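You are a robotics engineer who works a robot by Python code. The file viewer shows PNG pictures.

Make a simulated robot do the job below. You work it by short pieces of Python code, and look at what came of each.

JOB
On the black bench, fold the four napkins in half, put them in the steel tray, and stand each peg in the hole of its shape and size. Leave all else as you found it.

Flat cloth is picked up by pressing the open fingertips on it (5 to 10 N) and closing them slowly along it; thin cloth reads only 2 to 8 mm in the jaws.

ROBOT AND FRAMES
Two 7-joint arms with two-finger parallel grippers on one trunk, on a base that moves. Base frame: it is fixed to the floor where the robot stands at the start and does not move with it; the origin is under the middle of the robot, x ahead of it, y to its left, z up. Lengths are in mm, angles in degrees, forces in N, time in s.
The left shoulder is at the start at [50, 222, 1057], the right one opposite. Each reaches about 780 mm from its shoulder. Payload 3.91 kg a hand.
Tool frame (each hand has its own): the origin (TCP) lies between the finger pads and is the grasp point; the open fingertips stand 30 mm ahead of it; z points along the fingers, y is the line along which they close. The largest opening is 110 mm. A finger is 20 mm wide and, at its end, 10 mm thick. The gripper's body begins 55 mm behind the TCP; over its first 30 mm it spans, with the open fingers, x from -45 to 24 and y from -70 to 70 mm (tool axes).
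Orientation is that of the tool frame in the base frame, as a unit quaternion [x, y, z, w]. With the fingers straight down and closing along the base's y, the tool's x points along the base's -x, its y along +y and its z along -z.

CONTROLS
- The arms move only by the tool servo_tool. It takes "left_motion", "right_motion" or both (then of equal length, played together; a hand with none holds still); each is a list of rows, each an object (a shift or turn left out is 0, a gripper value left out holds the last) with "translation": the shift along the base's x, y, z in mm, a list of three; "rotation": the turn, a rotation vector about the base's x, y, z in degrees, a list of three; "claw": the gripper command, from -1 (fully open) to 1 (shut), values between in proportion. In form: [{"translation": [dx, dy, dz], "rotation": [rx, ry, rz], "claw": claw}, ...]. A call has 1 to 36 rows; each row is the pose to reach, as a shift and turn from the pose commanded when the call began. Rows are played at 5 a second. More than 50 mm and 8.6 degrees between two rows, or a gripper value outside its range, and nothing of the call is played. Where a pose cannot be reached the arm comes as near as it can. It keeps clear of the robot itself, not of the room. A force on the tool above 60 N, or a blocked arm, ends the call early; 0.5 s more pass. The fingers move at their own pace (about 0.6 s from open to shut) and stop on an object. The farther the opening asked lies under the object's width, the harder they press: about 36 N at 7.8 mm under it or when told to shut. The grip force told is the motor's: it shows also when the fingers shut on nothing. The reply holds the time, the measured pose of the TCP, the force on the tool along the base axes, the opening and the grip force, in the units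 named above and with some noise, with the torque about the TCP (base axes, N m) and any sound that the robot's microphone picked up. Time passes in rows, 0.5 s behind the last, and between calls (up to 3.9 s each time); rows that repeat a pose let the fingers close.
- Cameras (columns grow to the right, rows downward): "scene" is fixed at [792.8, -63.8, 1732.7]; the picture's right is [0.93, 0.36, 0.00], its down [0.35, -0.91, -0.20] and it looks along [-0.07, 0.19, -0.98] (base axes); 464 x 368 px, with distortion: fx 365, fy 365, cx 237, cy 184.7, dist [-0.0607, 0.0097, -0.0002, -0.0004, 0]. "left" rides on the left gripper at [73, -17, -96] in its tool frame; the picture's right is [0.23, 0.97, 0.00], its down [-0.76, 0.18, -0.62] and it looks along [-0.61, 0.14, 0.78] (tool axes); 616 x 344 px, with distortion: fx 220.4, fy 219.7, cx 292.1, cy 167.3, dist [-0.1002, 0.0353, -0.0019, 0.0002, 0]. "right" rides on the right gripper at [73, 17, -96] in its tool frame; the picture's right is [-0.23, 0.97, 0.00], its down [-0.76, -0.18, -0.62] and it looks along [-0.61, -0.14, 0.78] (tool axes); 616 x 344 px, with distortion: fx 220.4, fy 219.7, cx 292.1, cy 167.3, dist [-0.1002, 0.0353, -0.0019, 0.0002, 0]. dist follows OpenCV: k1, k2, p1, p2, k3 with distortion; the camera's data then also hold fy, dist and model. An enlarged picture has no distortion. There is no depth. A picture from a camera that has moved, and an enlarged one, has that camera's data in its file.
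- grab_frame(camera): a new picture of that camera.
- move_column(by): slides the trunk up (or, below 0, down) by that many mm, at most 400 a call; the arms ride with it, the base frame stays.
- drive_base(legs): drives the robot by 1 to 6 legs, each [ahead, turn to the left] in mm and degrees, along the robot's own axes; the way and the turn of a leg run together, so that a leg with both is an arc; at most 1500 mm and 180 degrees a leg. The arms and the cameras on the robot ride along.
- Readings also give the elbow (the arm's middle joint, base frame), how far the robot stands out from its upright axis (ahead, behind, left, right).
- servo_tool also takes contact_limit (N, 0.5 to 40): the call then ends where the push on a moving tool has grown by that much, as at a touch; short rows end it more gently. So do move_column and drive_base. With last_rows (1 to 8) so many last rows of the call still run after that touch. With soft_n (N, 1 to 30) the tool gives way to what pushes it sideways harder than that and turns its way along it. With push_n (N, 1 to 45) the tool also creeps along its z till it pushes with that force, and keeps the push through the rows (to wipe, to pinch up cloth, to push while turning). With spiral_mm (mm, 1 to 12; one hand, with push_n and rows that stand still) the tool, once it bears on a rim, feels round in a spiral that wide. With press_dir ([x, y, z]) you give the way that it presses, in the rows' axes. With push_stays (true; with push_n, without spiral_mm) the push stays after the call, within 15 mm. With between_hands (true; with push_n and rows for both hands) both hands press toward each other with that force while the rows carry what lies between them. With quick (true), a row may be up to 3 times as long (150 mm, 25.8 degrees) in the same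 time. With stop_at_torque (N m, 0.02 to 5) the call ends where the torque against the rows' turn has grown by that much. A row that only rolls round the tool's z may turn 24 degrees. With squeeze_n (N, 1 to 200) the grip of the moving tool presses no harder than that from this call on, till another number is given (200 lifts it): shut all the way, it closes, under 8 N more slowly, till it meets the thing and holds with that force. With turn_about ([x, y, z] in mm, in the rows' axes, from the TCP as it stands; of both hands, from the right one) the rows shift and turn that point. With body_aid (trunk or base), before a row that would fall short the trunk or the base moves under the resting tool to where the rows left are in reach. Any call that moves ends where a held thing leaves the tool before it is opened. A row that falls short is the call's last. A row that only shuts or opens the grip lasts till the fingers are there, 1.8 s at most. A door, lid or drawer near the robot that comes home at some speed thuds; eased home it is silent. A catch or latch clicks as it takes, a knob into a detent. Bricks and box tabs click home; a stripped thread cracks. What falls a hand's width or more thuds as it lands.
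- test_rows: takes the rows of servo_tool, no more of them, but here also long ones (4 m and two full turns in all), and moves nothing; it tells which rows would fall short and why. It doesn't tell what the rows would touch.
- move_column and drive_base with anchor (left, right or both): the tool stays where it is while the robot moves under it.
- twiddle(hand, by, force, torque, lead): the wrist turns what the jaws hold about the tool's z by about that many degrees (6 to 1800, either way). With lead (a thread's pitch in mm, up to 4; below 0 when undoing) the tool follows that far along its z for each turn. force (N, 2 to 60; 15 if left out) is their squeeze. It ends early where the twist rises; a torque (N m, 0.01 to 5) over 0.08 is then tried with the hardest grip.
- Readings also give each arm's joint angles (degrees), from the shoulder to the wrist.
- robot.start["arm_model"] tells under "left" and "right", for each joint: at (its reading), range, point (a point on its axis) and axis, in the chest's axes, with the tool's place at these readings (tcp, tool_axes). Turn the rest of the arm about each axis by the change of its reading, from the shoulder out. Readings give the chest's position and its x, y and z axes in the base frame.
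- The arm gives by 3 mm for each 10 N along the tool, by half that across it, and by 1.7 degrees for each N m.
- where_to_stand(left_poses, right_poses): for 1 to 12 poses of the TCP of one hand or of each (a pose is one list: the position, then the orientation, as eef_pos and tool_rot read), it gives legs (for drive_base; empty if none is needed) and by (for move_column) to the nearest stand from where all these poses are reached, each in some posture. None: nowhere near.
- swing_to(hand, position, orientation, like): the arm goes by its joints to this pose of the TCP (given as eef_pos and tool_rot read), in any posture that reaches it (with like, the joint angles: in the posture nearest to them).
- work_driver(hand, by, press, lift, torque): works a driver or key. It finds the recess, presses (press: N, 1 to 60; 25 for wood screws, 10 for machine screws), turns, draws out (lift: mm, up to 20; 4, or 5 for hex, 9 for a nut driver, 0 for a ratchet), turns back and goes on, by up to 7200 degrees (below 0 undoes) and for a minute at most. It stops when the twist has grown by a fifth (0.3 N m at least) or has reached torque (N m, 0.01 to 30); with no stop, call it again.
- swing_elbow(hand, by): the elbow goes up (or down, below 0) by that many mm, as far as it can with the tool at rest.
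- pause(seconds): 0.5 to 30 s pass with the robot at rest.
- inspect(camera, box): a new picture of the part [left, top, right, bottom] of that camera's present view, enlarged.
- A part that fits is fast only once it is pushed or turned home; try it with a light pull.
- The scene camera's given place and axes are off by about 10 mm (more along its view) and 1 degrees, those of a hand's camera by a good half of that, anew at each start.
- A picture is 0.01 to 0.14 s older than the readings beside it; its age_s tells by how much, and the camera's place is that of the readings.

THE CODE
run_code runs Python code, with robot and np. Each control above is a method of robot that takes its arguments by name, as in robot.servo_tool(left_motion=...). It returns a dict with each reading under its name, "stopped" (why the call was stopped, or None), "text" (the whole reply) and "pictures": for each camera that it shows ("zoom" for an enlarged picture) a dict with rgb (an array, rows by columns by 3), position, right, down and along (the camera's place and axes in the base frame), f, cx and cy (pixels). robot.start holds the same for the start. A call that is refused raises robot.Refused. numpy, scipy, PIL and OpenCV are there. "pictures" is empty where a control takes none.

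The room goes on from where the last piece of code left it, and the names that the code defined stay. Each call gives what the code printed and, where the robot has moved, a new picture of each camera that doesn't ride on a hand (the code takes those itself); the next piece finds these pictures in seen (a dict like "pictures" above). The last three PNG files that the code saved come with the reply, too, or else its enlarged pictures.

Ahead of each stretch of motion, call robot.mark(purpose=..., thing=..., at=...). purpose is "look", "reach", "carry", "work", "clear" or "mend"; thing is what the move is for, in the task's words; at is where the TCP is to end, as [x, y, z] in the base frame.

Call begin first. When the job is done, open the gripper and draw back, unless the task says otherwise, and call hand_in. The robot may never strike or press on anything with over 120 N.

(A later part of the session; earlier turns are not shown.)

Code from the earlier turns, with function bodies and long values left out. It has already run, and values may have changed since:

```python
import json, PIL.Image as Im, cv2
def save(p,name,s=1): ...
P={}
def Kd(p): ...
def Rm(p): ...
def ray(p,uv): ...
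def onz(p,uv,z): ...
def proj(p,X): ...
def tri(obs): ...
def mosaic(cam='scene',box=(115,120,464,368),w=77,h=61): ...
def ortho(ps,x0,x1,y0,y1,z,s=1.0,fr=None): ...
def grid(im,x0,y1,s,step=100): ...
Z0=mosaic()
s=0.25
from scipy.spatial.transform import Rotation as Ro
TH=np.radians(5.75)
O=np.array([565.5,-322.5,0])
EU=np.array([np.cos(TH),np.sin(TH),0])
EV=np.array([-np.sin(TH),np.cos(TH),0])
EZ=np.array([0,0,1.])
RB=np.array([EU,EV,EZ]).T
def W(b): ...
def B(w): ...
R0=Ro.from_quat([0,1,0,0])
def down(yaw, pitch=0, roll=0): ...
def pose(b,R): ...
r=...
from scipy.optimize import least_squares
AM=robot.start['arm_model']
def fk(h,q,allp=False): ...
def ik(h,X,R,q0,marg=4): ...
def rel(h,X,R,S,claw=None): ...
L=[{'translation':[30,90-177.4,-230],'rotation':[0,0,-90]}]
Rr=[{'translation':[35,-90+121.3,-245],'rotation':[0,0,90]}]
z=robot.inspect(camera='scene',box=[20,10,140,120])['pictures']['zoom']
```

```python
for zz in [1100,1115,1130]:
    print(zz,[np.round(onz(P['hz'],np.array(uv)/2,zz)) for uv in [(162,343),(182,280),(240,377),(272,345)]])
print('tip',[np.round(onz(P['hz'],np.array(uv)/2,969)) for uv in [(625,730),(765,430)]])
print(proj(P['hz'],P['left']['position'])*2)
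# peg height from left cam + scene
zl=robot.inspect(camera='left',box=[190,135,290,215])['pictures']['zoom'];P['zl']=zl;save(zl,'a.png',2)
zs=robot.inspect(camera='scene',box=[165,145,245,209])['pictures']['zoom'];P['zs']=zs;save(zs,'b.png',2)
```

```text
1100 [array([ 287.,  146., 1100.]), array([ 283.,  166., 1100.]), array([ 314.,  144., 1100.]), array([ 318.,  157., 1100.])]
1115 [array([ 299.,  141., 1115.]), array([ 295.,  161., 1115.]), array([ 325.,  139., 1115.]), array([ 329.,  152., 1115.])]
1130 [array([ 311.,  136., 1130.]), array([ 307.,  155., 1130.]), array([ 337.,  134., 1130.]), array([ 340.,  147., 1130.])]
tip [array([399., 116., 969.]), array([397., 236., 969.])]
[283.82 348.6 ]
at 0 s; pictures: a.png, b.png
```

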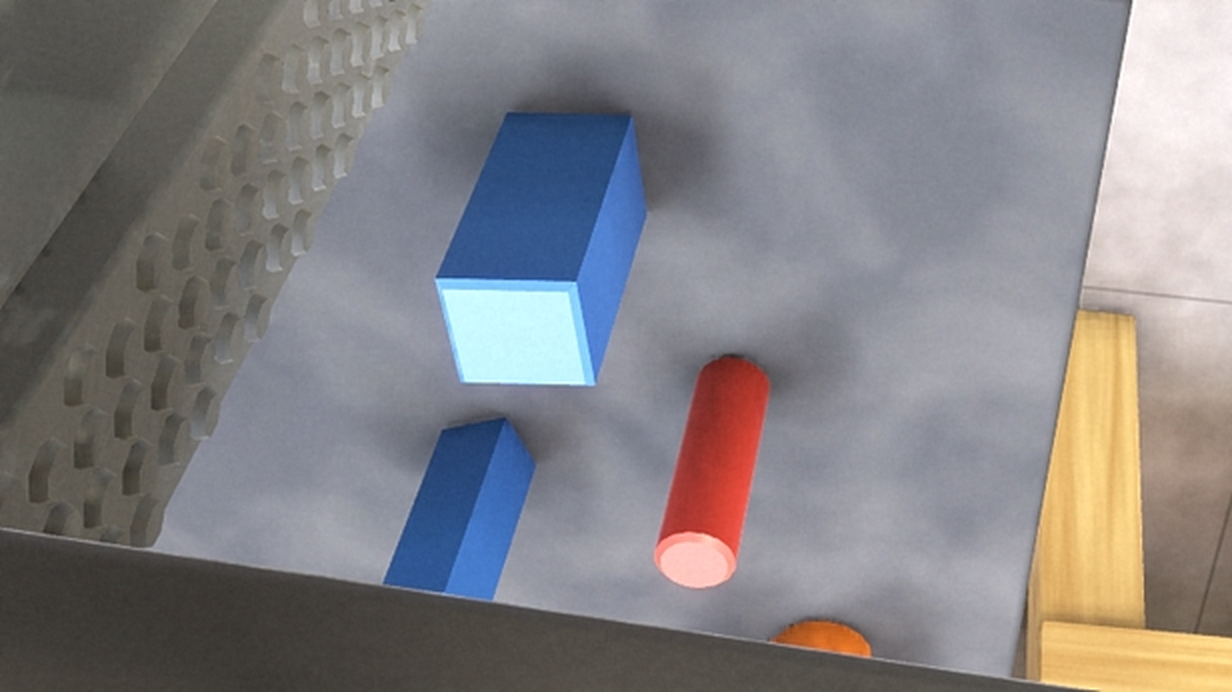

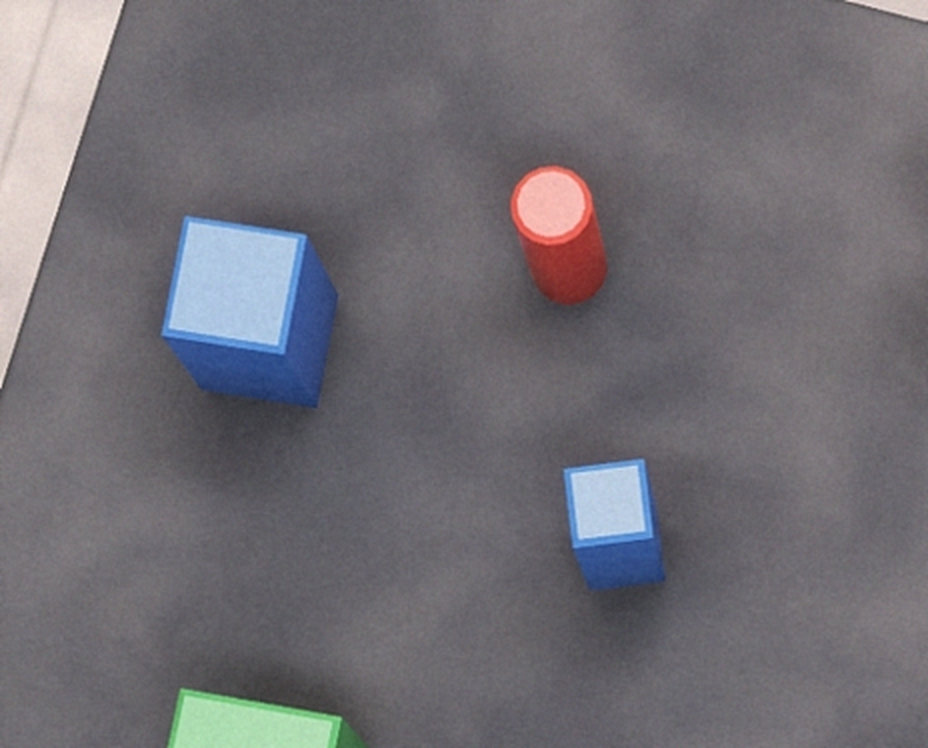

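```python
h=lambda *a: np.array(a)/2-0.25
print('top A',tri([(zl,h(577,281)),(zs,h(185,216))]))
print('top B',tri([(zl,h(437,278)),(zs,h(163,335))]))
print('top C',tri([(zl,h(461,382)),(zs,h(285,353))]))
print('top D',tri([(zl,h(595,385)),(zs,h(306,236))]))
print('bot D',tri([(zl,h(647,212)),(zs,h(338,295))]))
print('bot B',tri([(zl,h(508,113)),(zs,h(200,390))]))
print('red',tri([(zl,h(695,560)),(zs,h(551,203))]))
Im.fromarray(grid(ortho(Z0,30,400,290,530,806,3.2,W),30,530,3.2,50)).save('a.png')
Im.fromarray(grid(ortho(Z0,390,780,310,520,760,3.2,W),390,520,3.2,50)).save('b.png')
import pickle;pickle.dump((Z0,P),open('start.pkl','wb'))
```

```text
top A (array([565.88, 115.68, 803.33]), [array([-3.7, -1.9]), array([ 2.3, -2.7])])
top B (array([572.01,  88.26, 802.76]), [array([-3.7, -1.9]), array([ 2.4, -2.5])])
top C (array([599.3 ,  94.1 , 802.99]), [array([-2.9, -1.4]), array([ 1.9, -2.1])])
top D (array([593.3 , 121.29, 803.33]), [array([-3.6, -1.7]), array([ 2.2, -2.7])])
bot D (array([593.05, 121.99, 742.8 ]), [array([-2.3, -1.2]), array([ 1.5, -1.8])])
bot B (array([571.52,  88.59, 743.53]), [array([-3.3, -1.8]), array([ 2.3, -2.3])])
red (array([642.15, 148.02, 803.48]), [array([-2.2, -1. ]), array([ 1.3, -1.9])])
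at 0 s; pictures: a.png, b.png
```

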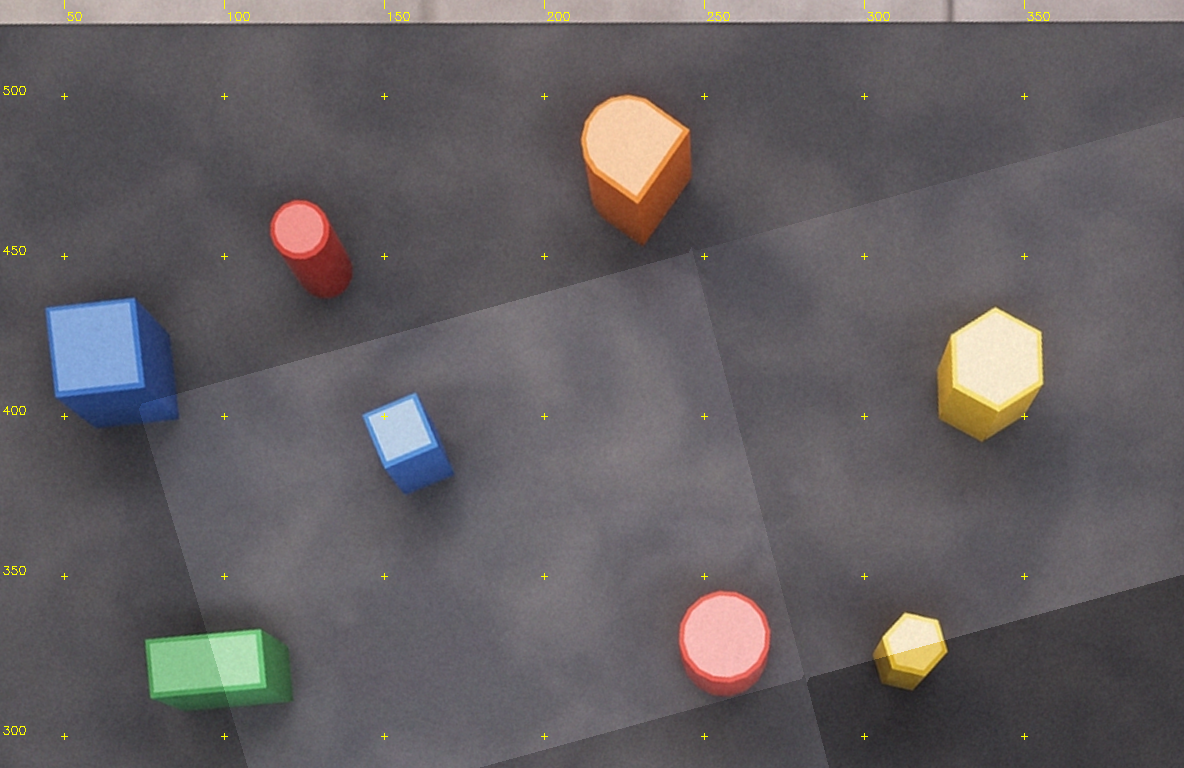

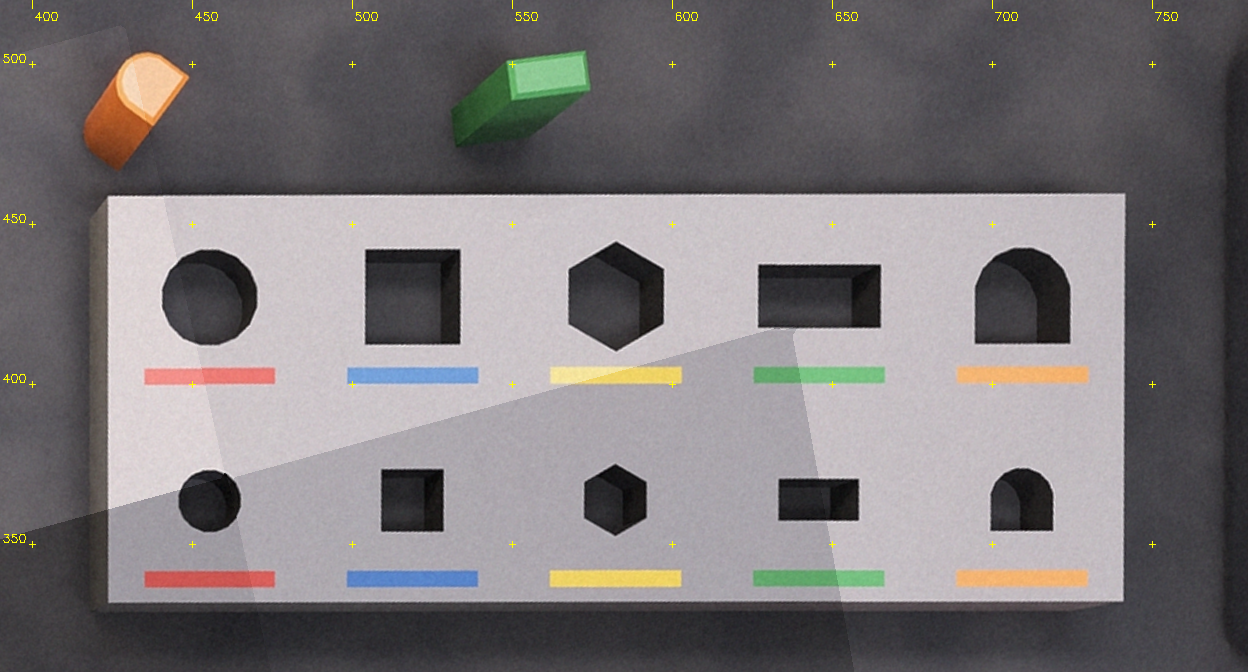

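```python
def show(r,hs=('left','right')):
    print('t',r['t'],'stopped',r['stopped'])
    for h in hs:
        print(h,'B',np.round(B(r[h+'_eef_pos']),1),'F',r[h+'_ft_force'],'M',r[h+'_moment'],'op',r[h+'_opening'],'gf',r[h+'_grip_force'],'q',np.round(r[h+'_joint angles']))
    x,y,hd=r['robot x, y, heading'];print('base',np.round(B([x,y,0])[:2]),round(hd-np.degrees(TH),1),'out',r['stands out'],'chest z',r['chest position'][2])
    extra=[l for l in r['text'].split('\n') if not any(l.startswith(k) for k in ['t:','left_','right_','trunk','robot x','stands out','chest'])]
    if extra: print('\n'.join(extra))
robot.mark(purpose='reach',thing='teal napkin',at=[float(x) for x in W((145,147,770))])
S=robot.drive_base(legs=[[0,-62.3],[548,0],[415,68],[270,0],[0,100]])
show(S)
```

```text
t 14.4 stopped None
left B [ 19.4   3.2 999.3] F [1.6, -1.7, -1.1] M [0.18, 0.26, -0.14] op 109.8 gf 0.0 q [ 114.   47.  -94.  110.  -70.   97. -116.]
right B [ 315.9   44.9 1013.9] F [0.2, 0.8, -0.5] M [-0.3, 0.18, -0.06] op 109.8 gf 0.0 q [ 114.   37.  -91.  107.  -67.   97. -108.]
base [ 256. -355.] 98.8 out [440.0, 290.0, 490.0, 440.0] chest z 1057.5
cut short: leg 3
at 14 s; pictures: scene
```

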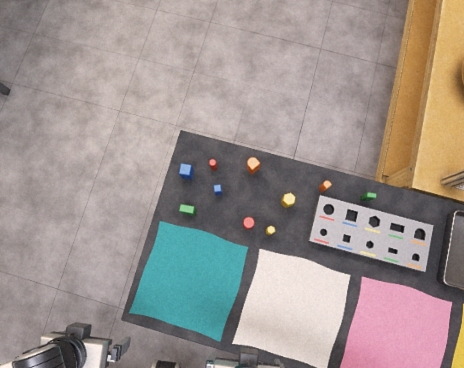

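```python
print(S['text'])
def snap(cams=('left','right'),s=2,rot=False):
    out={}
    for c in cams:
        r=robot.grab_frame(camera=c);p=r['pictures'][c];out[c]=p
        save(p,c+'.png',s)
    return out
Q=snap()
```

```text
t: 14.4
left_eef_pos: [584.5, -317.4, 999.3]
left_tool_rot: [0.792, -0.611, 0.001, -0.001]
left_ft_force: [1.6, -1.7, -1.1]
left_moment: [0.18, 0.26, -0.14]
left_opening: 109.8
left_grip_force: 0.0
left_joint angles: [114.2, 47.0, -93.6, 110.4, -69.6, 97.3, -115.7]
left_elbow: [380.0, -516.0, 1145.0]
right_eef_pos: [875.3, -246.2, 1013.9]
right_tool_rot: [0.791, -0.612, 0.0, 0.0]
right_ft_force: [0.2, 0.8, -0.5]
right_moment: [-0.3, 0.18, -0.06]
right_opening: 109.8
right_grip_force: 0.0
right_joint angles: [114.4, 37.1, -90.9, 107.3, -67.2, 97.2, -108.4]
right_elbow: [1158.0, -284.0, 1160.0]
trunk travel left (down, up): [-299.0, 183.0]
robot x, y, heading: [856.0, -650.1, 104.5]
stands out: [440.0, 290.0, 490.0, 440.0]
chest position: [854.9, -649.6, 1057.5]
chest axes: [[-0.2522, 0.9677, 0.0], [-0.9677, -0.2522, -0.0003], [-0.0003, -0.0001, 1.0]]
cut short: leg 3
at 14 s; pictures: left.png, right.png
```

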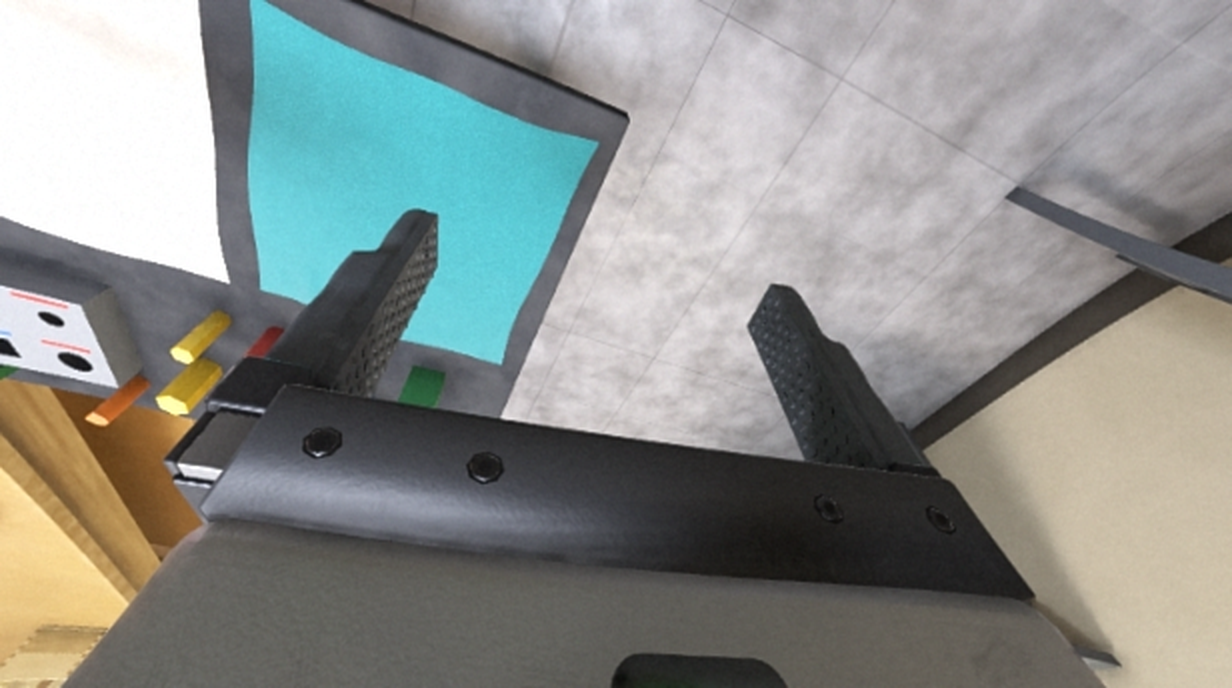

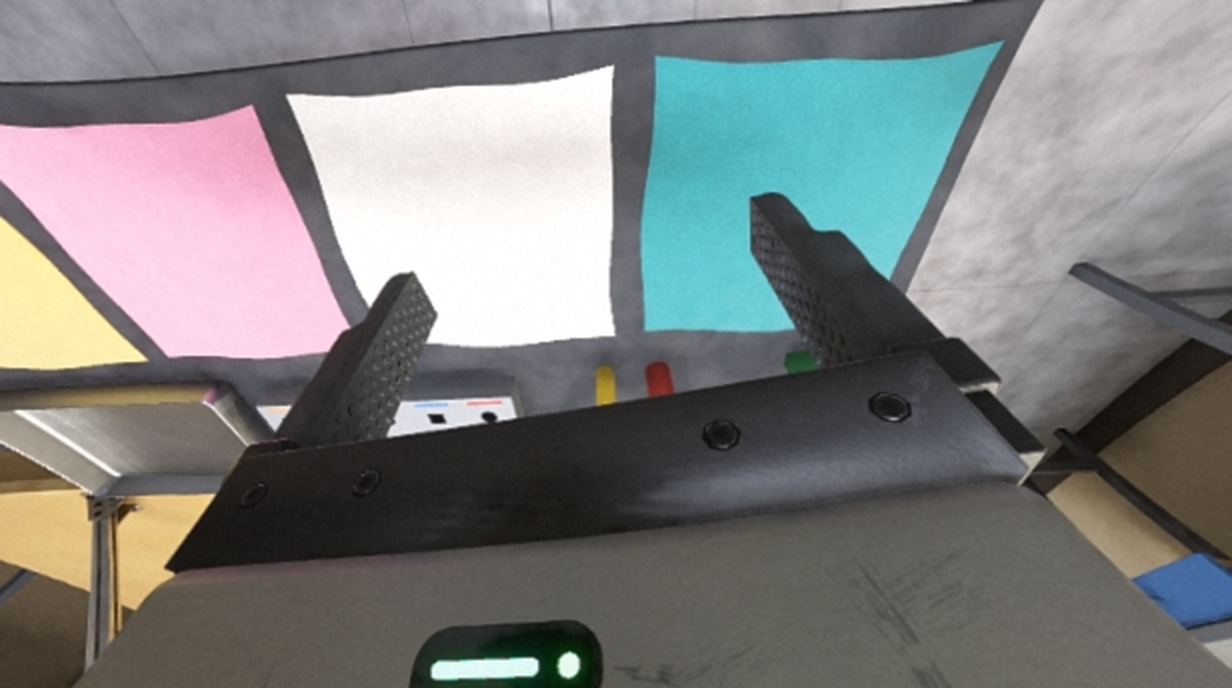

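```python
Q1=Q
print('leg',B(onz(Q['left'],(504,98),0)),B(onz(Q['right'],(535,135),0)),B(onz(Q['right'],(528,216),0)),'wall',B(onz(Q['left'],(460,215),0)),B(onz(Q['left'],(600,112),0)))
print('teal corner',tri([(Q['left'],h(597,143)),(Q['right'],h(1004,41)),(P['scene'],(129.5,313))]))
print('teal corner',tri([(Q['left'],h(260,289)),(Q['right'],h(646,331))]))
print('white corner',tri([(Q['left'],h(230,284)),(Q['right'],h(615,336))]))
z=robot.inspect(camera='right',box=[0,150,180,260])['pictures']['zoom'];save(z,'a.png',2);Q1['tz']=z
Im.fromarray(grid(ortho([Q['right']],-50,1200,-50,650,740,1,W),-50,650,1)).save('o.png')
Im.fromarray(grid(ortho([Q['left']],-50,1200,-50,650,740,1,W),-50,650,1)).save('o2.png')
```

```text
leg [-1151.8   -125.16     0.  ] [-1129.88   715.97     0.  ] [-1597.63  1546.4      0.  ] wall [-1744.07   690.06     0.  ] [-1702.52  -253.79     0.  ]
teal corner (array([ 571.5 , -303.77,  733.61]), [array([-2.6, -0.2]), array([-5.6,  3.3]), array([-3.6,  1.3])])
teal corner (array([804.67, -26.81, 733.21]), [array([-0. ,  0.1]), array([-0. , -0.1])])
white corner (array([837.16, -13.62, 727.61]), [array([ 0. , -0.2]), array([0. , 0.2])])
at 14 s; pictures: a.png, o.png, o2.png
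```

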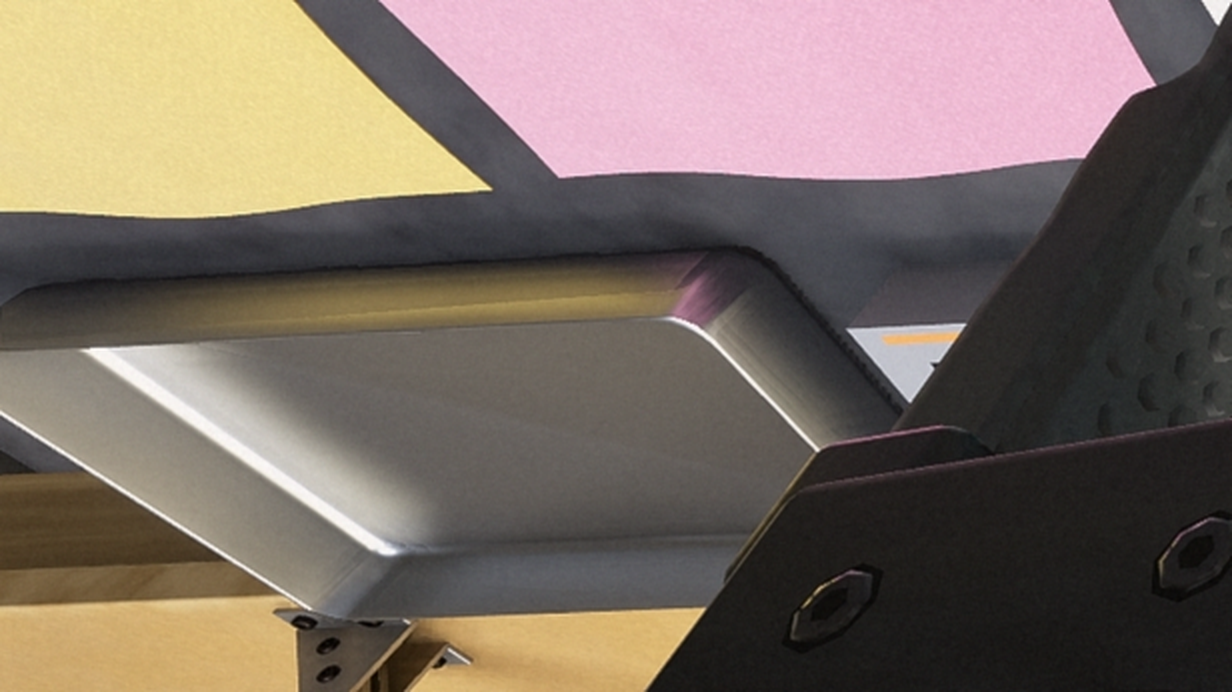

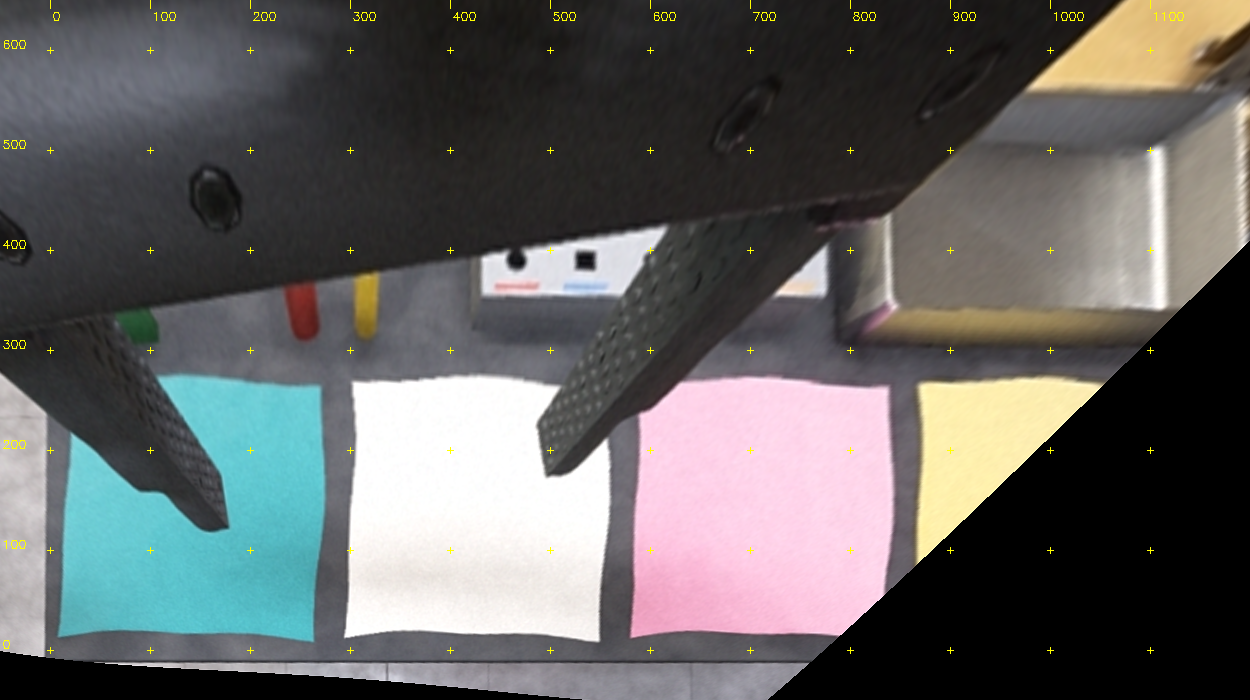

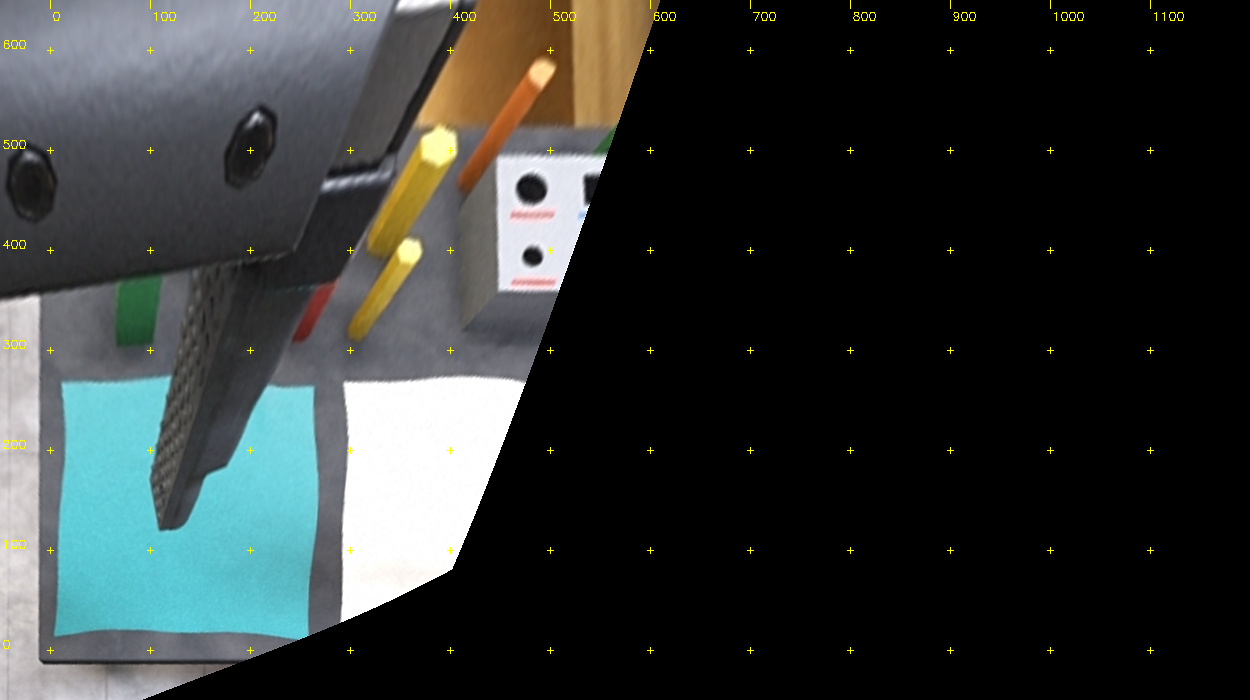

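```python
from scipy.spatial.transform import Slerp
from scipy.interpolate import PchipInterpolator
def cl(op): return float(np.clip(1-op/55.,-1,1))
def cur(h): return np.array(S[h+'_eef_pos'],float),Ro.from_quat(S[h+'_tool_rot'])
def plan(wps,vmax=42,wmax=7.5,nmin=2,ease=True,smooth=True):
    # wps: {hand:[(X,R,claw or None),...]} equal lengths; returns rows per hand
    hs=list(wps);n=len(wps[hs[0]]);seg=np.zeros(n);D={}
    for h in hs:
        X0,R0_=cur(h);Xs=[X0]+[np.array(w[0],float) for w in wps[h]];Rs=[R0_]+[w[1] for w in wps[h]]
        c=[CL[h]]
        for w in wps[h]: c.append(c[-1] if len(w)<3 or w[2] is None else w[2])
        D[h]=(np.array(Xs),Rs,np.array(c))
        for i in range(n): seg[i]=max(seg[i],np.linalg.norm(Xs[i+1]-Xs[i])/vmax,(Rs[i+1]*Rs[i].inv()).magnitude()*57.3/wmax,0.3)
    T=np.r_[0,np.cumsum(seg)];N=max(nmin,int(np.ceil(T[-1]+(1 if ease else 0))))
    while True:
        k=np.arange(1,N+1)/N
        if ease and N>2:
            a=min(0.3,1.5/N);v=1/(1-a)
            k=np.where(k<a,v*k*k/(2*a),np.where(k>1-a,1-v*(1-k)**2/(2*a),v*(k-a/2)))
        tt=np.clip(k*T[-1],0,T[-1]);rows={};ok=True
        for h in hs:
            Xs,Rs,c=D[h]
            X=PchipInterpolator(T,Xs)(tt) if (smooth and n>1) else np.array([np.interp(tt,T,Xs[:,j]) for j in range(3)]).T
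            R=Slerp(T,Ro.concatenate(Rs))(tt);cc=np.interp(tt,T,c)
            if np.linalg.norm(np.diff(np.vstack([Xs[0],X]),axis=0),axis=1).max()>min(49,vmax*1.17): ok=False
            Rall=Ro.concatenate([Rs[0],R])
            if ((Rall[1:]*Rall[:-1].inv()).magnitude()*57.3).max()>8.4: ok=False
            rows[h+'_motion']=[{'translation':[float(x) for x in X[i]-Xs[0]],'rotation':[float(x) for x in (R[i]*Rs[0].inv()).as_rotvec(degrees=True)],'claw':float(cc[i])} for i in range(N)]
        if ok: return rows
        N+=1
CL={'left':-1.,'right':-1.}
def run(rows,quiet=False,**kw):
    global S
    S=robot.servo_tool(**rows,**kw)
    for k in rows:
        if 'claw' in rows[k][-1]: CL[k.split('_')[0]]=rows[k][-1]['claw']
    if not quiet: show(S,[k.split('_')[0] for k in rows])
    return S
def go(wps,test=True,vmax=42,wmax=7.5,nmin=2,smooth=True,ease=True,**kw):
    rows=plan(wps,vmax,wmax,nmin,ease,smooth)
    if test:
        t=robot.test_rows(**rows)['text']
        if 'every row is in reach' not in t: print('NOT RUN:',t);raise RuntimeError(t)
    return run(rows,**kw)
def mark(p,t,b): robot.mark(purpose=p,thing=t,at=[float(x) for x in W(b)])
def nap(h,u,v,z,roll=0,claw=None,tilt=3,yaw=0):
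    # fingertip point (u,v,z); roll>0: fingers point toward the back of the bench
    R=down(180 if h=='left' else 0,-tilt)
    R=Ro.from_rotvec(EZ*np.radians(yaw))*Ro.from_rotvec(EU*np.radians(roll))*R
    return (W((u,v,z))-30*R.apply([0,0,1]),R,claw)
for hh in ['left','right']: print(nap(hh,0,0,0,30)[1].apply([0,0,1])@RB, nap(hh,0,0,0,0)[1].apply([1,0,0])@RB)
mark('reach','teal napkin',(140,142,830))
go({'left':[nap('left',31,142,800,claw=cl(50))],'right':[nap('right',249,142,800,claw=cl(50))]})
Q2=snap()
```

```text
[ 0.05  0.5  -0.86] [ 1.   -0.    0.05]
[-0.05  0.5  -0.86] [-1.   -0.    0.05]
t 17.6 stopped None
left B [ 30.  142.3 829.8] F [0.8, 1.1, 0.4] M [-0.15, -0.04, -0.07] op 50.9 gf 0.0 q [  95.   29. -106.   77.  -80.   77.  -53.]
right B [251.4 142.  829.8] F [0.7, 0.9, 0.5] M [-0.16, 0.13, 0.08] op 50.9 gf 0.1 q [  98.   22. -108.   84.  -80.   72.  -22.]
base [ 256. -355.] 98.6 out [590.0, 290.0, 420.0, 380.0] chest z 1057.2
left joints allow a turn about the tool's z of: [120.0, -230.0]
right joints allow a turn about the tool's z of: [210.0, -150.0]
at 18 s; pictures: scene, left.png, right.png
```

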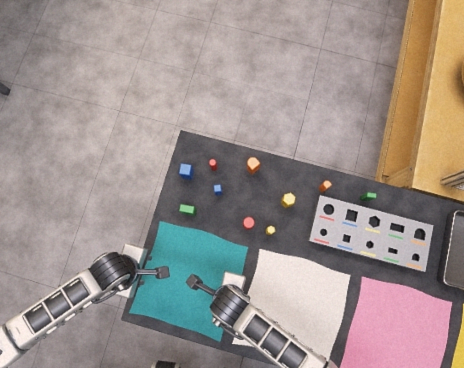

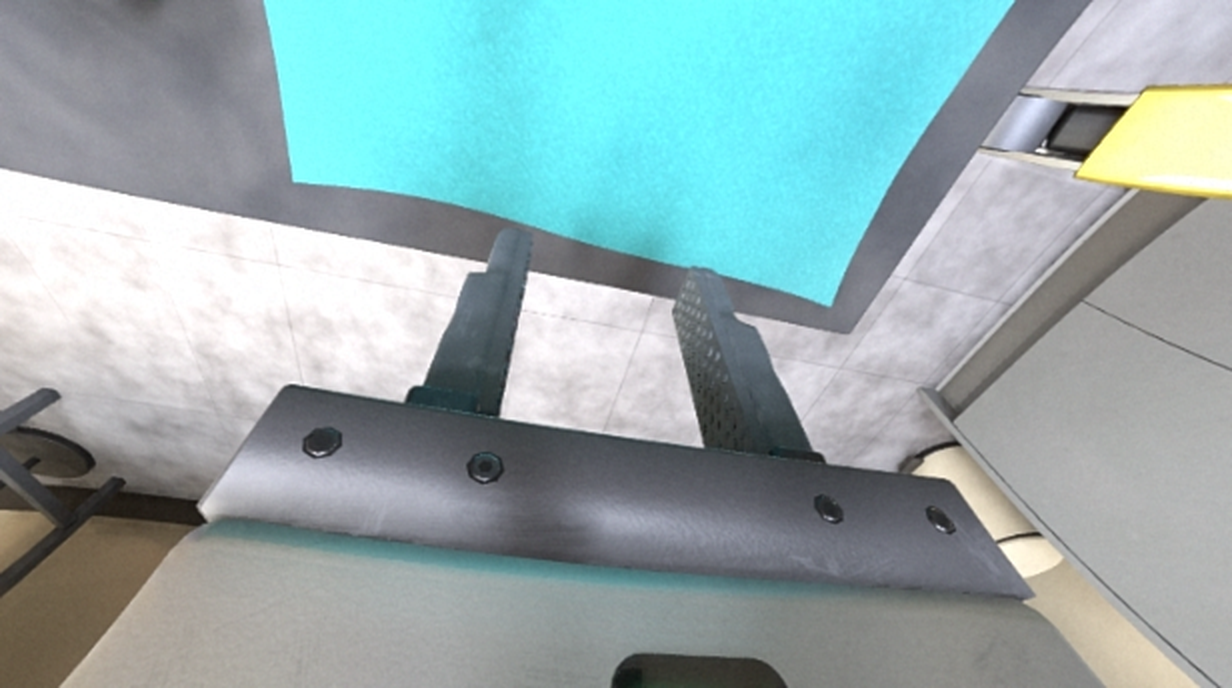

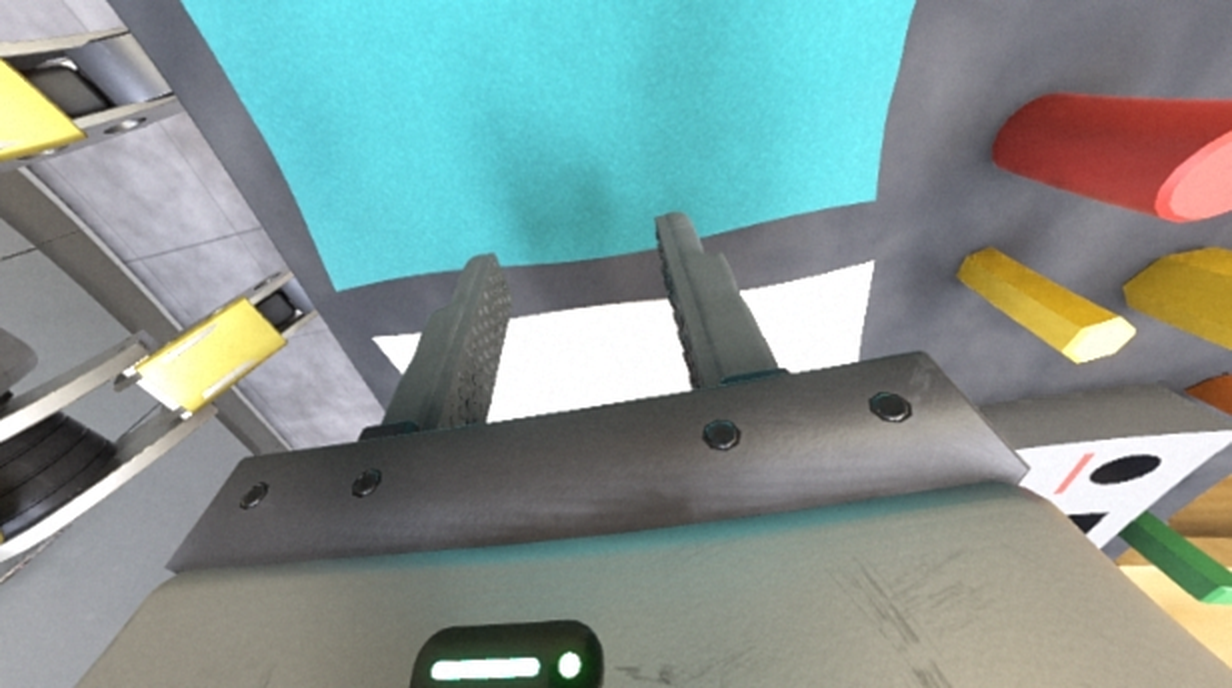

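```python
def toolproj(p,St,h,pts):
    X=np.array(St[h+'_eef_pos']);R=Ro.from_quat(St[h+'_tool_rot'])
    return proj(p,X+R.apply(pts))
def fingers(op): return np.array([[sx*10,sy*(op/2+t),30] for sy in (-1,1) for t in (0,10) for sx in (-1,1)],float)
S2=S
for hh,box in [('left',[225,95,385,185]),('right',[220,90,380,180])]:
    r=robot.inspect(camera=hh,box=box);z=r['pictures']['zoom'];Q2['z'+hh]=z
    im=cv2.resize(np.asarray(z['rgb']).astype(np.uint8),None,fx=2,fy=2,interpolation=cv2.INTER_CUBIC)
    for uv in toolproj(z,S,hh,fingers(S[hh+'_opening'])): cv2.circle(im,(int(uv[0]*2+.5),int(uv[1]*2+.5)),3,(255,0,0),-1)
    Im.fromarray(im).save('z'+hh+'.png')
for zz in (736,740,744):
    print(zz,'L',B(onz(Q2['left'],[h(293,181),h(832,306)],zz)).round(1).tolist(),'R',B(onz(Q2['right'],[h(877,199),h(334,291)],zz)).round(1).tolist())
print('scene',B(onz(P['scene'],[(160,221.5),(129.5,313)],740)))
a=grid(ortho([Q2['left']],-20,160,-20,320,740,2,W),-20,320,2,50);b=grid(ortho([Q2['right']],120,340,-20,320,740,2,W),120,320,2,50)
Im.fromarray(np.hstack([a,b])).save('o.png')
```

```text
736 L [[17.7, 269.2, 736.0], [10.5, -0.5, 736.0]] R [[274.6, 273.5, 736.0], [263.1, 4.3, 736.0]]
740 L [[19.4, 266.9, 740.0], [12.3, 2.8, 740.0]] R [[272.7, 271.2, 740.0], [261.5, 7.5, 740.0]]
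744 L [[21.0, 264.6, 744.0], [14.2, 6.1, 744.0]] R [[270.9, 268.8, 744.0], [259.9, 10.7, 744.0]]
scene [[ 22.78 276.11 740.  ]
 [ 17.75  25.06 740.  ]]
at 18 s; pictures: zleft.png, zright.png, o.png
```

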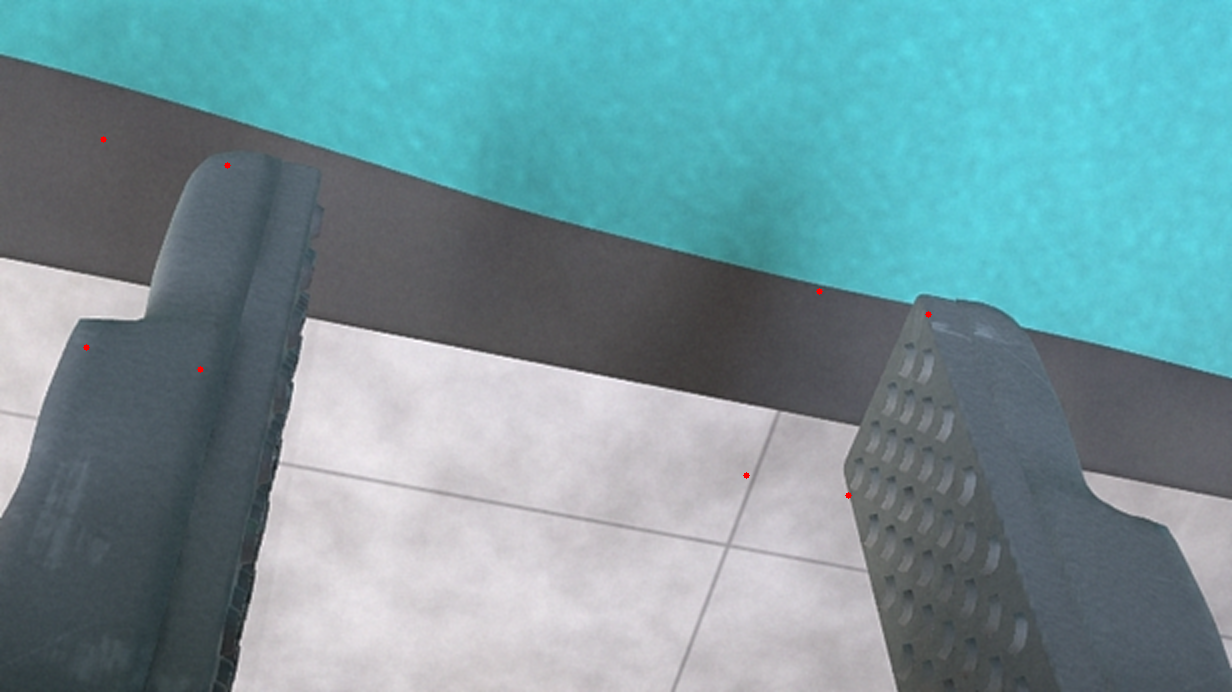

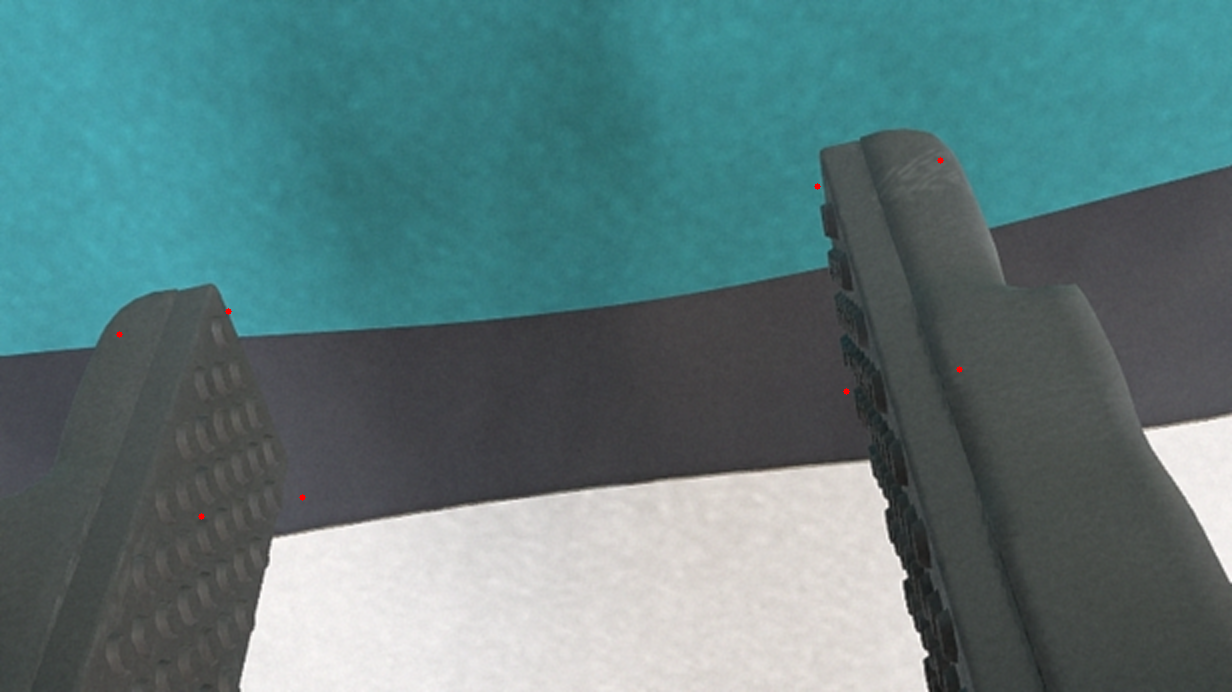

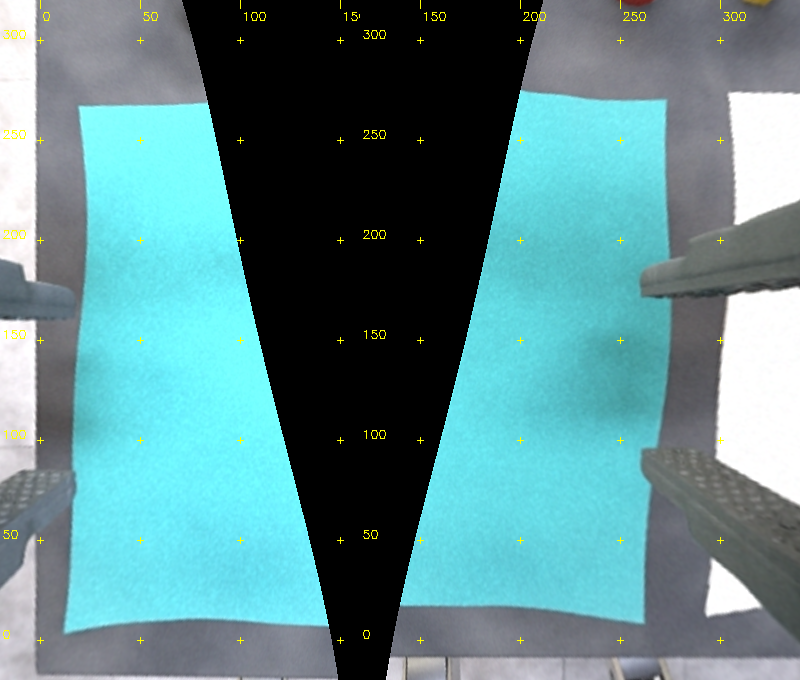

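```python
def sub(p,uv,w=4):
    g=cv2.cvtColor(np.asarray(p['rgb']).astype(np.uint8),cv2.COLOR_RGB2GRAY).astype(np.float32)
    c=cv2.cornerSubPix(g,np.array([[uv]],np.float32),(w,w),(-1,-1),(3,50,0.01))[0,0]
    return c.astype(float) if np.linalg.norm(c-uv)<w*0.75 else np.array(uv,float)
def bestz(Z,X):
    bb=None
    for p in Z:
        uv=proj(p,X);H,Wd=p['rgb'].shape[:2];m=min(uv[0],uv[1],Wd-uv[0],H-uv[1])
        if bb is None or m>bb[0]: bb=(m,p,uv)
    return bb
OBS=[] # (cam, pic, toolpose, stand, name or toolpoint, uv, sigma)
def tp(St,h): return (np.array(St[h+'_eef_pos'],float),Ro.from_quat(St[h+'_tool_rot']))
def add(cam,p,St,stand,name,uv,sig=0.5,w=3):
    if w: uv=sub(p,np.array(uv,float),w)
    OBS.append((cam,p,tp(St,cam) if cam!='scene' else None,stand,name,np.array(uv,float),sig))
S0=robot.start
# pose at Q1 (after the drive)
S1={'left_eef_pos':[584.5,-317.4,999.3],'left_tool_rot':[0.792,-0.611,0.001,-0.001],'right_eef_pos':[875.3,-246.2,1013.9],'right_tool_rot':[0.791,-0.612,0,0]}
LM0={'tFL':(22,277),'tNL':(15.5,23.5),'tFR':(272.5,273.5),'tNR':(265.5,20.5),'wFL':(304,278),'wNL':(297,24),'wFR':(555.5,274),'pFL':(587,278),'pFR':(838.5,274),'yFL':(870,279)}
tiles=[]
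for k,b in LM0.items():
    m,p,uv=bestz(Z0,W((*b,738)));add('scene',p,None,0,k,uv,1.0,8)
    u,v=OBS[-1][5];im=np.asarray(p['rgb']).astype(np.uint8).copy();t=cv2.getRectSubPix(im,(41,41),(float(u),float(v)));t=cv2.resize(t,None,fx=3,fy=3);cv2.circle(t,(61,61),2,(255,0,0),-1);tiles.append(t)
add('left',P['left'],S0,0,'tFL',(157,129));add('left',P['left'],S0,0,'tNL',(11.5,109.5),1)
add('right',P['right'],S0,0,'tFL',(348,140.5));add('right',P['right'],S0,0,'tNL',(231,169.5))
for k,uv in {'tNL':(597,143),'tFL':(503,364),'tFR':(260,289),'wFL':(230,284)}.items(): add('left',Q1['left'],S1,1,k,h(*uv))
for k,uv in {'tNL':(1004,41),'tNR':(655,56),'tFR':(646,331),'wFL':(615,336),'wNL':(613,66),'pFR':(169,357),'yFL':(149,361)}.items(): add('right',Q1['right'],S1,1,k,h(*uv))
for k,uv in {'tFL':(293,181),'tNL':(832,306)}.items(): add('left',Q2['left'],S2,1,k,h(*uv))
for k,uv in {'tFR':(877,199),'tNR':(334,291),'wFL':(875,261),'wNL':(372,337)}.items(): add('right',Q2['right'],S2,1,k,h(*uv))
o=50.9/2
for pt,uv in [((10,-o,30),(321,171)),((10,o,30),(918,295)),((-10,o,30),(845,468))]: add('left',Q2['zleft'],S2,1,pt,h(*uv),3,0)
for pt,uv in [((10,-o,30),(215,284)),((-10,-o,30),(287,459)),((10,o,30),(821,150))]: add('right',Q2['zright'],S2,1,pt,h(*uv),3,0)
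o=109.8/2
for pt,uv in [((10,-o,30),(438,214)),((10,o,30),(771,285)),((-10,o,30),(748,324))]: add('left',P['left'],S0,0,pt,h(*uv),1,0)
for pt,uv in [((10,-o,30),(414,272)),((-10,-o,30),(437,314)),((10,o,30),(750,197))]: add('right',P['right'],S0,0,pt,h(*uv),1,0)
for k,(a,b) in {'bA':((577,281),(185,216)),'bB':((437,278),(163,335)),'bC':((461,382),(285,353)),'bD':((595,385),(306,236))}.items():
    add('left',zl,S0,0,k,h(*a),1.5,0);add('scene',zs,None,0,k,h(*b),1.0,0)
CAL={c:np.zeros(6) for c in ['scene','left','right']}
STAND={0:np.zeros(3),1:np.zeros(3)};STC={0:np.zeros(3),1:np.array([856,-650,0.])}
def fix(p,cam,cal=None):
    c=CAL[cam] if cal is None else cal
    R=Rm(p);q=dict(p);q['position']=np.array(p['position'])+R@c[:3];R2=R@Ro.from_rotvec(c[3:],degrees=True).as_matrix()
    q['right'],q['down'],q['along']=R2.T;return q
def totold(X,st,k): # true world -> told frame of stand k
    return Ro.from_euler('z',-st[2],degrees=True).apply(X-STC[k]-np.r_[st[:2],0])+STC[k]
def bundle(flat=(),verbose=True,extra=None):
    names=sorted({o[4] for o in OBS if isinstance(o[4],str)});cams=list(CAL);sts=[k for k in STAND if k]
    x0=[]
    for n in names:
        ob=[(fix(o[1],o[0]),o[5]) for o in OBS if o[4]==n]
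        x0+=list(tri(ob)[0] if len(ob)>1 and n not in flat else onz(ob[0][0],ob[0][1],742))
    x0=np.r_[np.concatenate([CAL[c] for c in cams]),np.concatenate([STAND[k] for k in sts]),742,x0]
    def un(x):
        cal={c:x[6*i:6*i+6] for i,c in enumerate(cams)};st={0:np.zeros(3)};st.update({k:x[18+3*i:21+3*i] for i,k in enumerate(sts)})
        j=18+3*len(sts);return cal,st,x[j],{n:x[j+1+3*i:j+4+3*i] for i,n in enumerate(names)}
    def f(x,det=False):
        cal,st,zt,L=un(x);r=[]
        for cam,p,T,k,n,uv,sig in OBS:
            X=totold(L[n],st[k],k) if isinstance(n,str) else T[0]+T[1].apply(n)
            r.append((proj(fix(p,cam,cal[cam]),X)-uv)/sig)
        if det: return r
        r=list(np.concatenate(r))
        r+=list(cal['scene']/[10,10,15,1,1,1])+list(cal['left']/[5,5,5,.6,.6,.6])+list(cal['right']/[5,5,5,.6,.6,.6])
        for k in sts: r+=list(st[k]/[10,10,.5])
        r+=[(L[n][2]-zt)/0.3 for n in flat if n in L]
        if extra: r+=list(extra(cal,st,zt,L))
        return np.array(r)
    s=least_squares(f,x0,loss='soft_l1',f_scale=2)
    cal,st,zt,L=un(s.x);CAL.update(cal);STAND.update(st)
    if verbose:
        print(cal,st,zt)
        for o,r in zip(OBS,f(s.x,True)):
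            if np.abs(r).max()>1.5: print(o[0],o[3],o[4],r*o[6])
    return zt,L
ZT,LM=bundle(flat=list(LM0))
for k in LM: print(k,B(LM[k]),B(totold(LM[k],STAND[1],1)))
Im.fromarray(np.hstack(tiles)).save('o.png')
```

```text
{'scene': array([ 5.68,  5.22, -5.9 , -0.05, -0.4 ,  0.35]), 'left': array([-5.83, -1.9 , -0.92, -0.69, -0.67,  0.04]), 'right': array([ 1.06,  1.66,  0.62, -0.48, -0.14,  0.07])} {0: array([0., 0., 0.]), 1: array([1.98, 0.69, 0.13])} 747.7919014746475
right 1 tFR [-0.34 -1.03]
left 1 (10, 25.45, 30) [-6.36 -0.74]
left 1 (-10, 25.45, 30) [-8.83  4.01]
right 1 (10, 25.45, 30) [-5.56 -0.36]
left 0 (10, -54.9, 30) [ 2.75 -0.1 ]
left 0 (10, 54.9, 30) [ 1.96 -1.11]
left 0 (-10, 54.9, 30) [0.48 1.94]
bA [ 44.74 428.   809.18] [ 44.52 428.01 809.18]
bB [ 47.93 400.2  808.74] [ 47.64 400.2  808.74]
bC [ 75.79 403.09 809.06] [ 75.51 403.03 809.06]
bD [ 72.69 430.6  809.22] [ 72.47 430.54 809.22]
pFL [583.63 269.25 747.79] [583.04 268.   747.79]
pFR [832.89 264.33 747.83] [832.29 262.5  747.83]
tFL [ 21.72 270.94 747.87] [ 21.14 271.01 747.87]
tFR [272.79 266.18 747.87] [272.2  265.66 747.87]
tNL [ 14.01  18.06 747.74] [ 12.83  18.13 747.74]
tNR [264.4   13.34 747.66] [263.21  12.84 747.66]
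wFL [303.1  270.07 747.82] [302.51 269.48 747.82]
wFR [552.89 265.12 747.79] [552.29 263.94 747.79]
wNL [294.54  17.33 747.73] [293.37  16.76 747.73]
yFL [863.17 268.47 747.81] [862.57 266.57 747.81]
at 18 s; pictures: o.png
```

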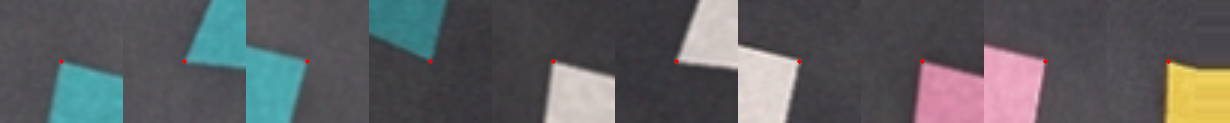

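```python
def tip(h,St=None):
    St=St or S;X,R=tp(St,h);return B(X+30*R.apply([0,0,1]))
def still(n,claw=None,hs=('left','right')):
    return {h+'_motion':[dict(translation=[0,0,0],**({} if claw is None else {'claw':claw})) for _ in range(n)] for h in hs}
mark('reach','teal napkin',(146,144,778))
go({'left':[nap('left',38,145.5,754)],'right':[nap('right',254,142,754)]},vmax=25)
run(still(5),push_n=7)
print(tip('left'),tip('right'))
Q3=snap()
```

```text
t 18.7 stopped None
left B [ 36.  145.  783.9] F [0.8, -1.0, 0.2] M [0.17, 0.03, 0.05] op 50.9 gf 0.1 q [  90.   27. -107.   75.  -83.   72.  -53.]
right B [254.7 141.2 783.6] F [1.1, 0.8, -0.6] M [-0.19, 0.23, 0.04] op 50.9 gf 0.1 q [  93.   21. -111.   82.  -83.   68.  -22.]
base [ 256. -355.] 98.6 out [590.0, 290.0, 410.0, 380.0] chest z 1057.2
left joints allow a turn about the tool's z of: [120.0, -230.0]
right joints allow a turn about the tool's z of: [200.0, -150.0]
t 19.8 stopped None
left B [ 36.3 144.3 781.4] F [-0.9, -2.1, 8.0] M [-0.12, 0.07, 0.18] op 48.3 gf 1.3 q [  90.   26. -107.   74.  -83.   72.  -53.]
right B [254.4 141.6 781.6] F [3.3, -0.7, 7.0] M [-0.3, 0.36, 0.06] op 48.6 gf 1.8 q [  93.   21. -111.   82.  -84.   68.  -22.]
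base [ 256. -355.] 98.6 out [590.0, 290.0, 410.0, 380.0] chest z 1057.3
left joints allow a turn about the tool's z of: [120.0, -230.0]
right joints allow a turn about the tool's z of: [200.0, -150.0]
[ 37.72 144.33 751.43] [252.93 141.7  751.63]
at 20 s; pictures: scene, left.png, right.png
```

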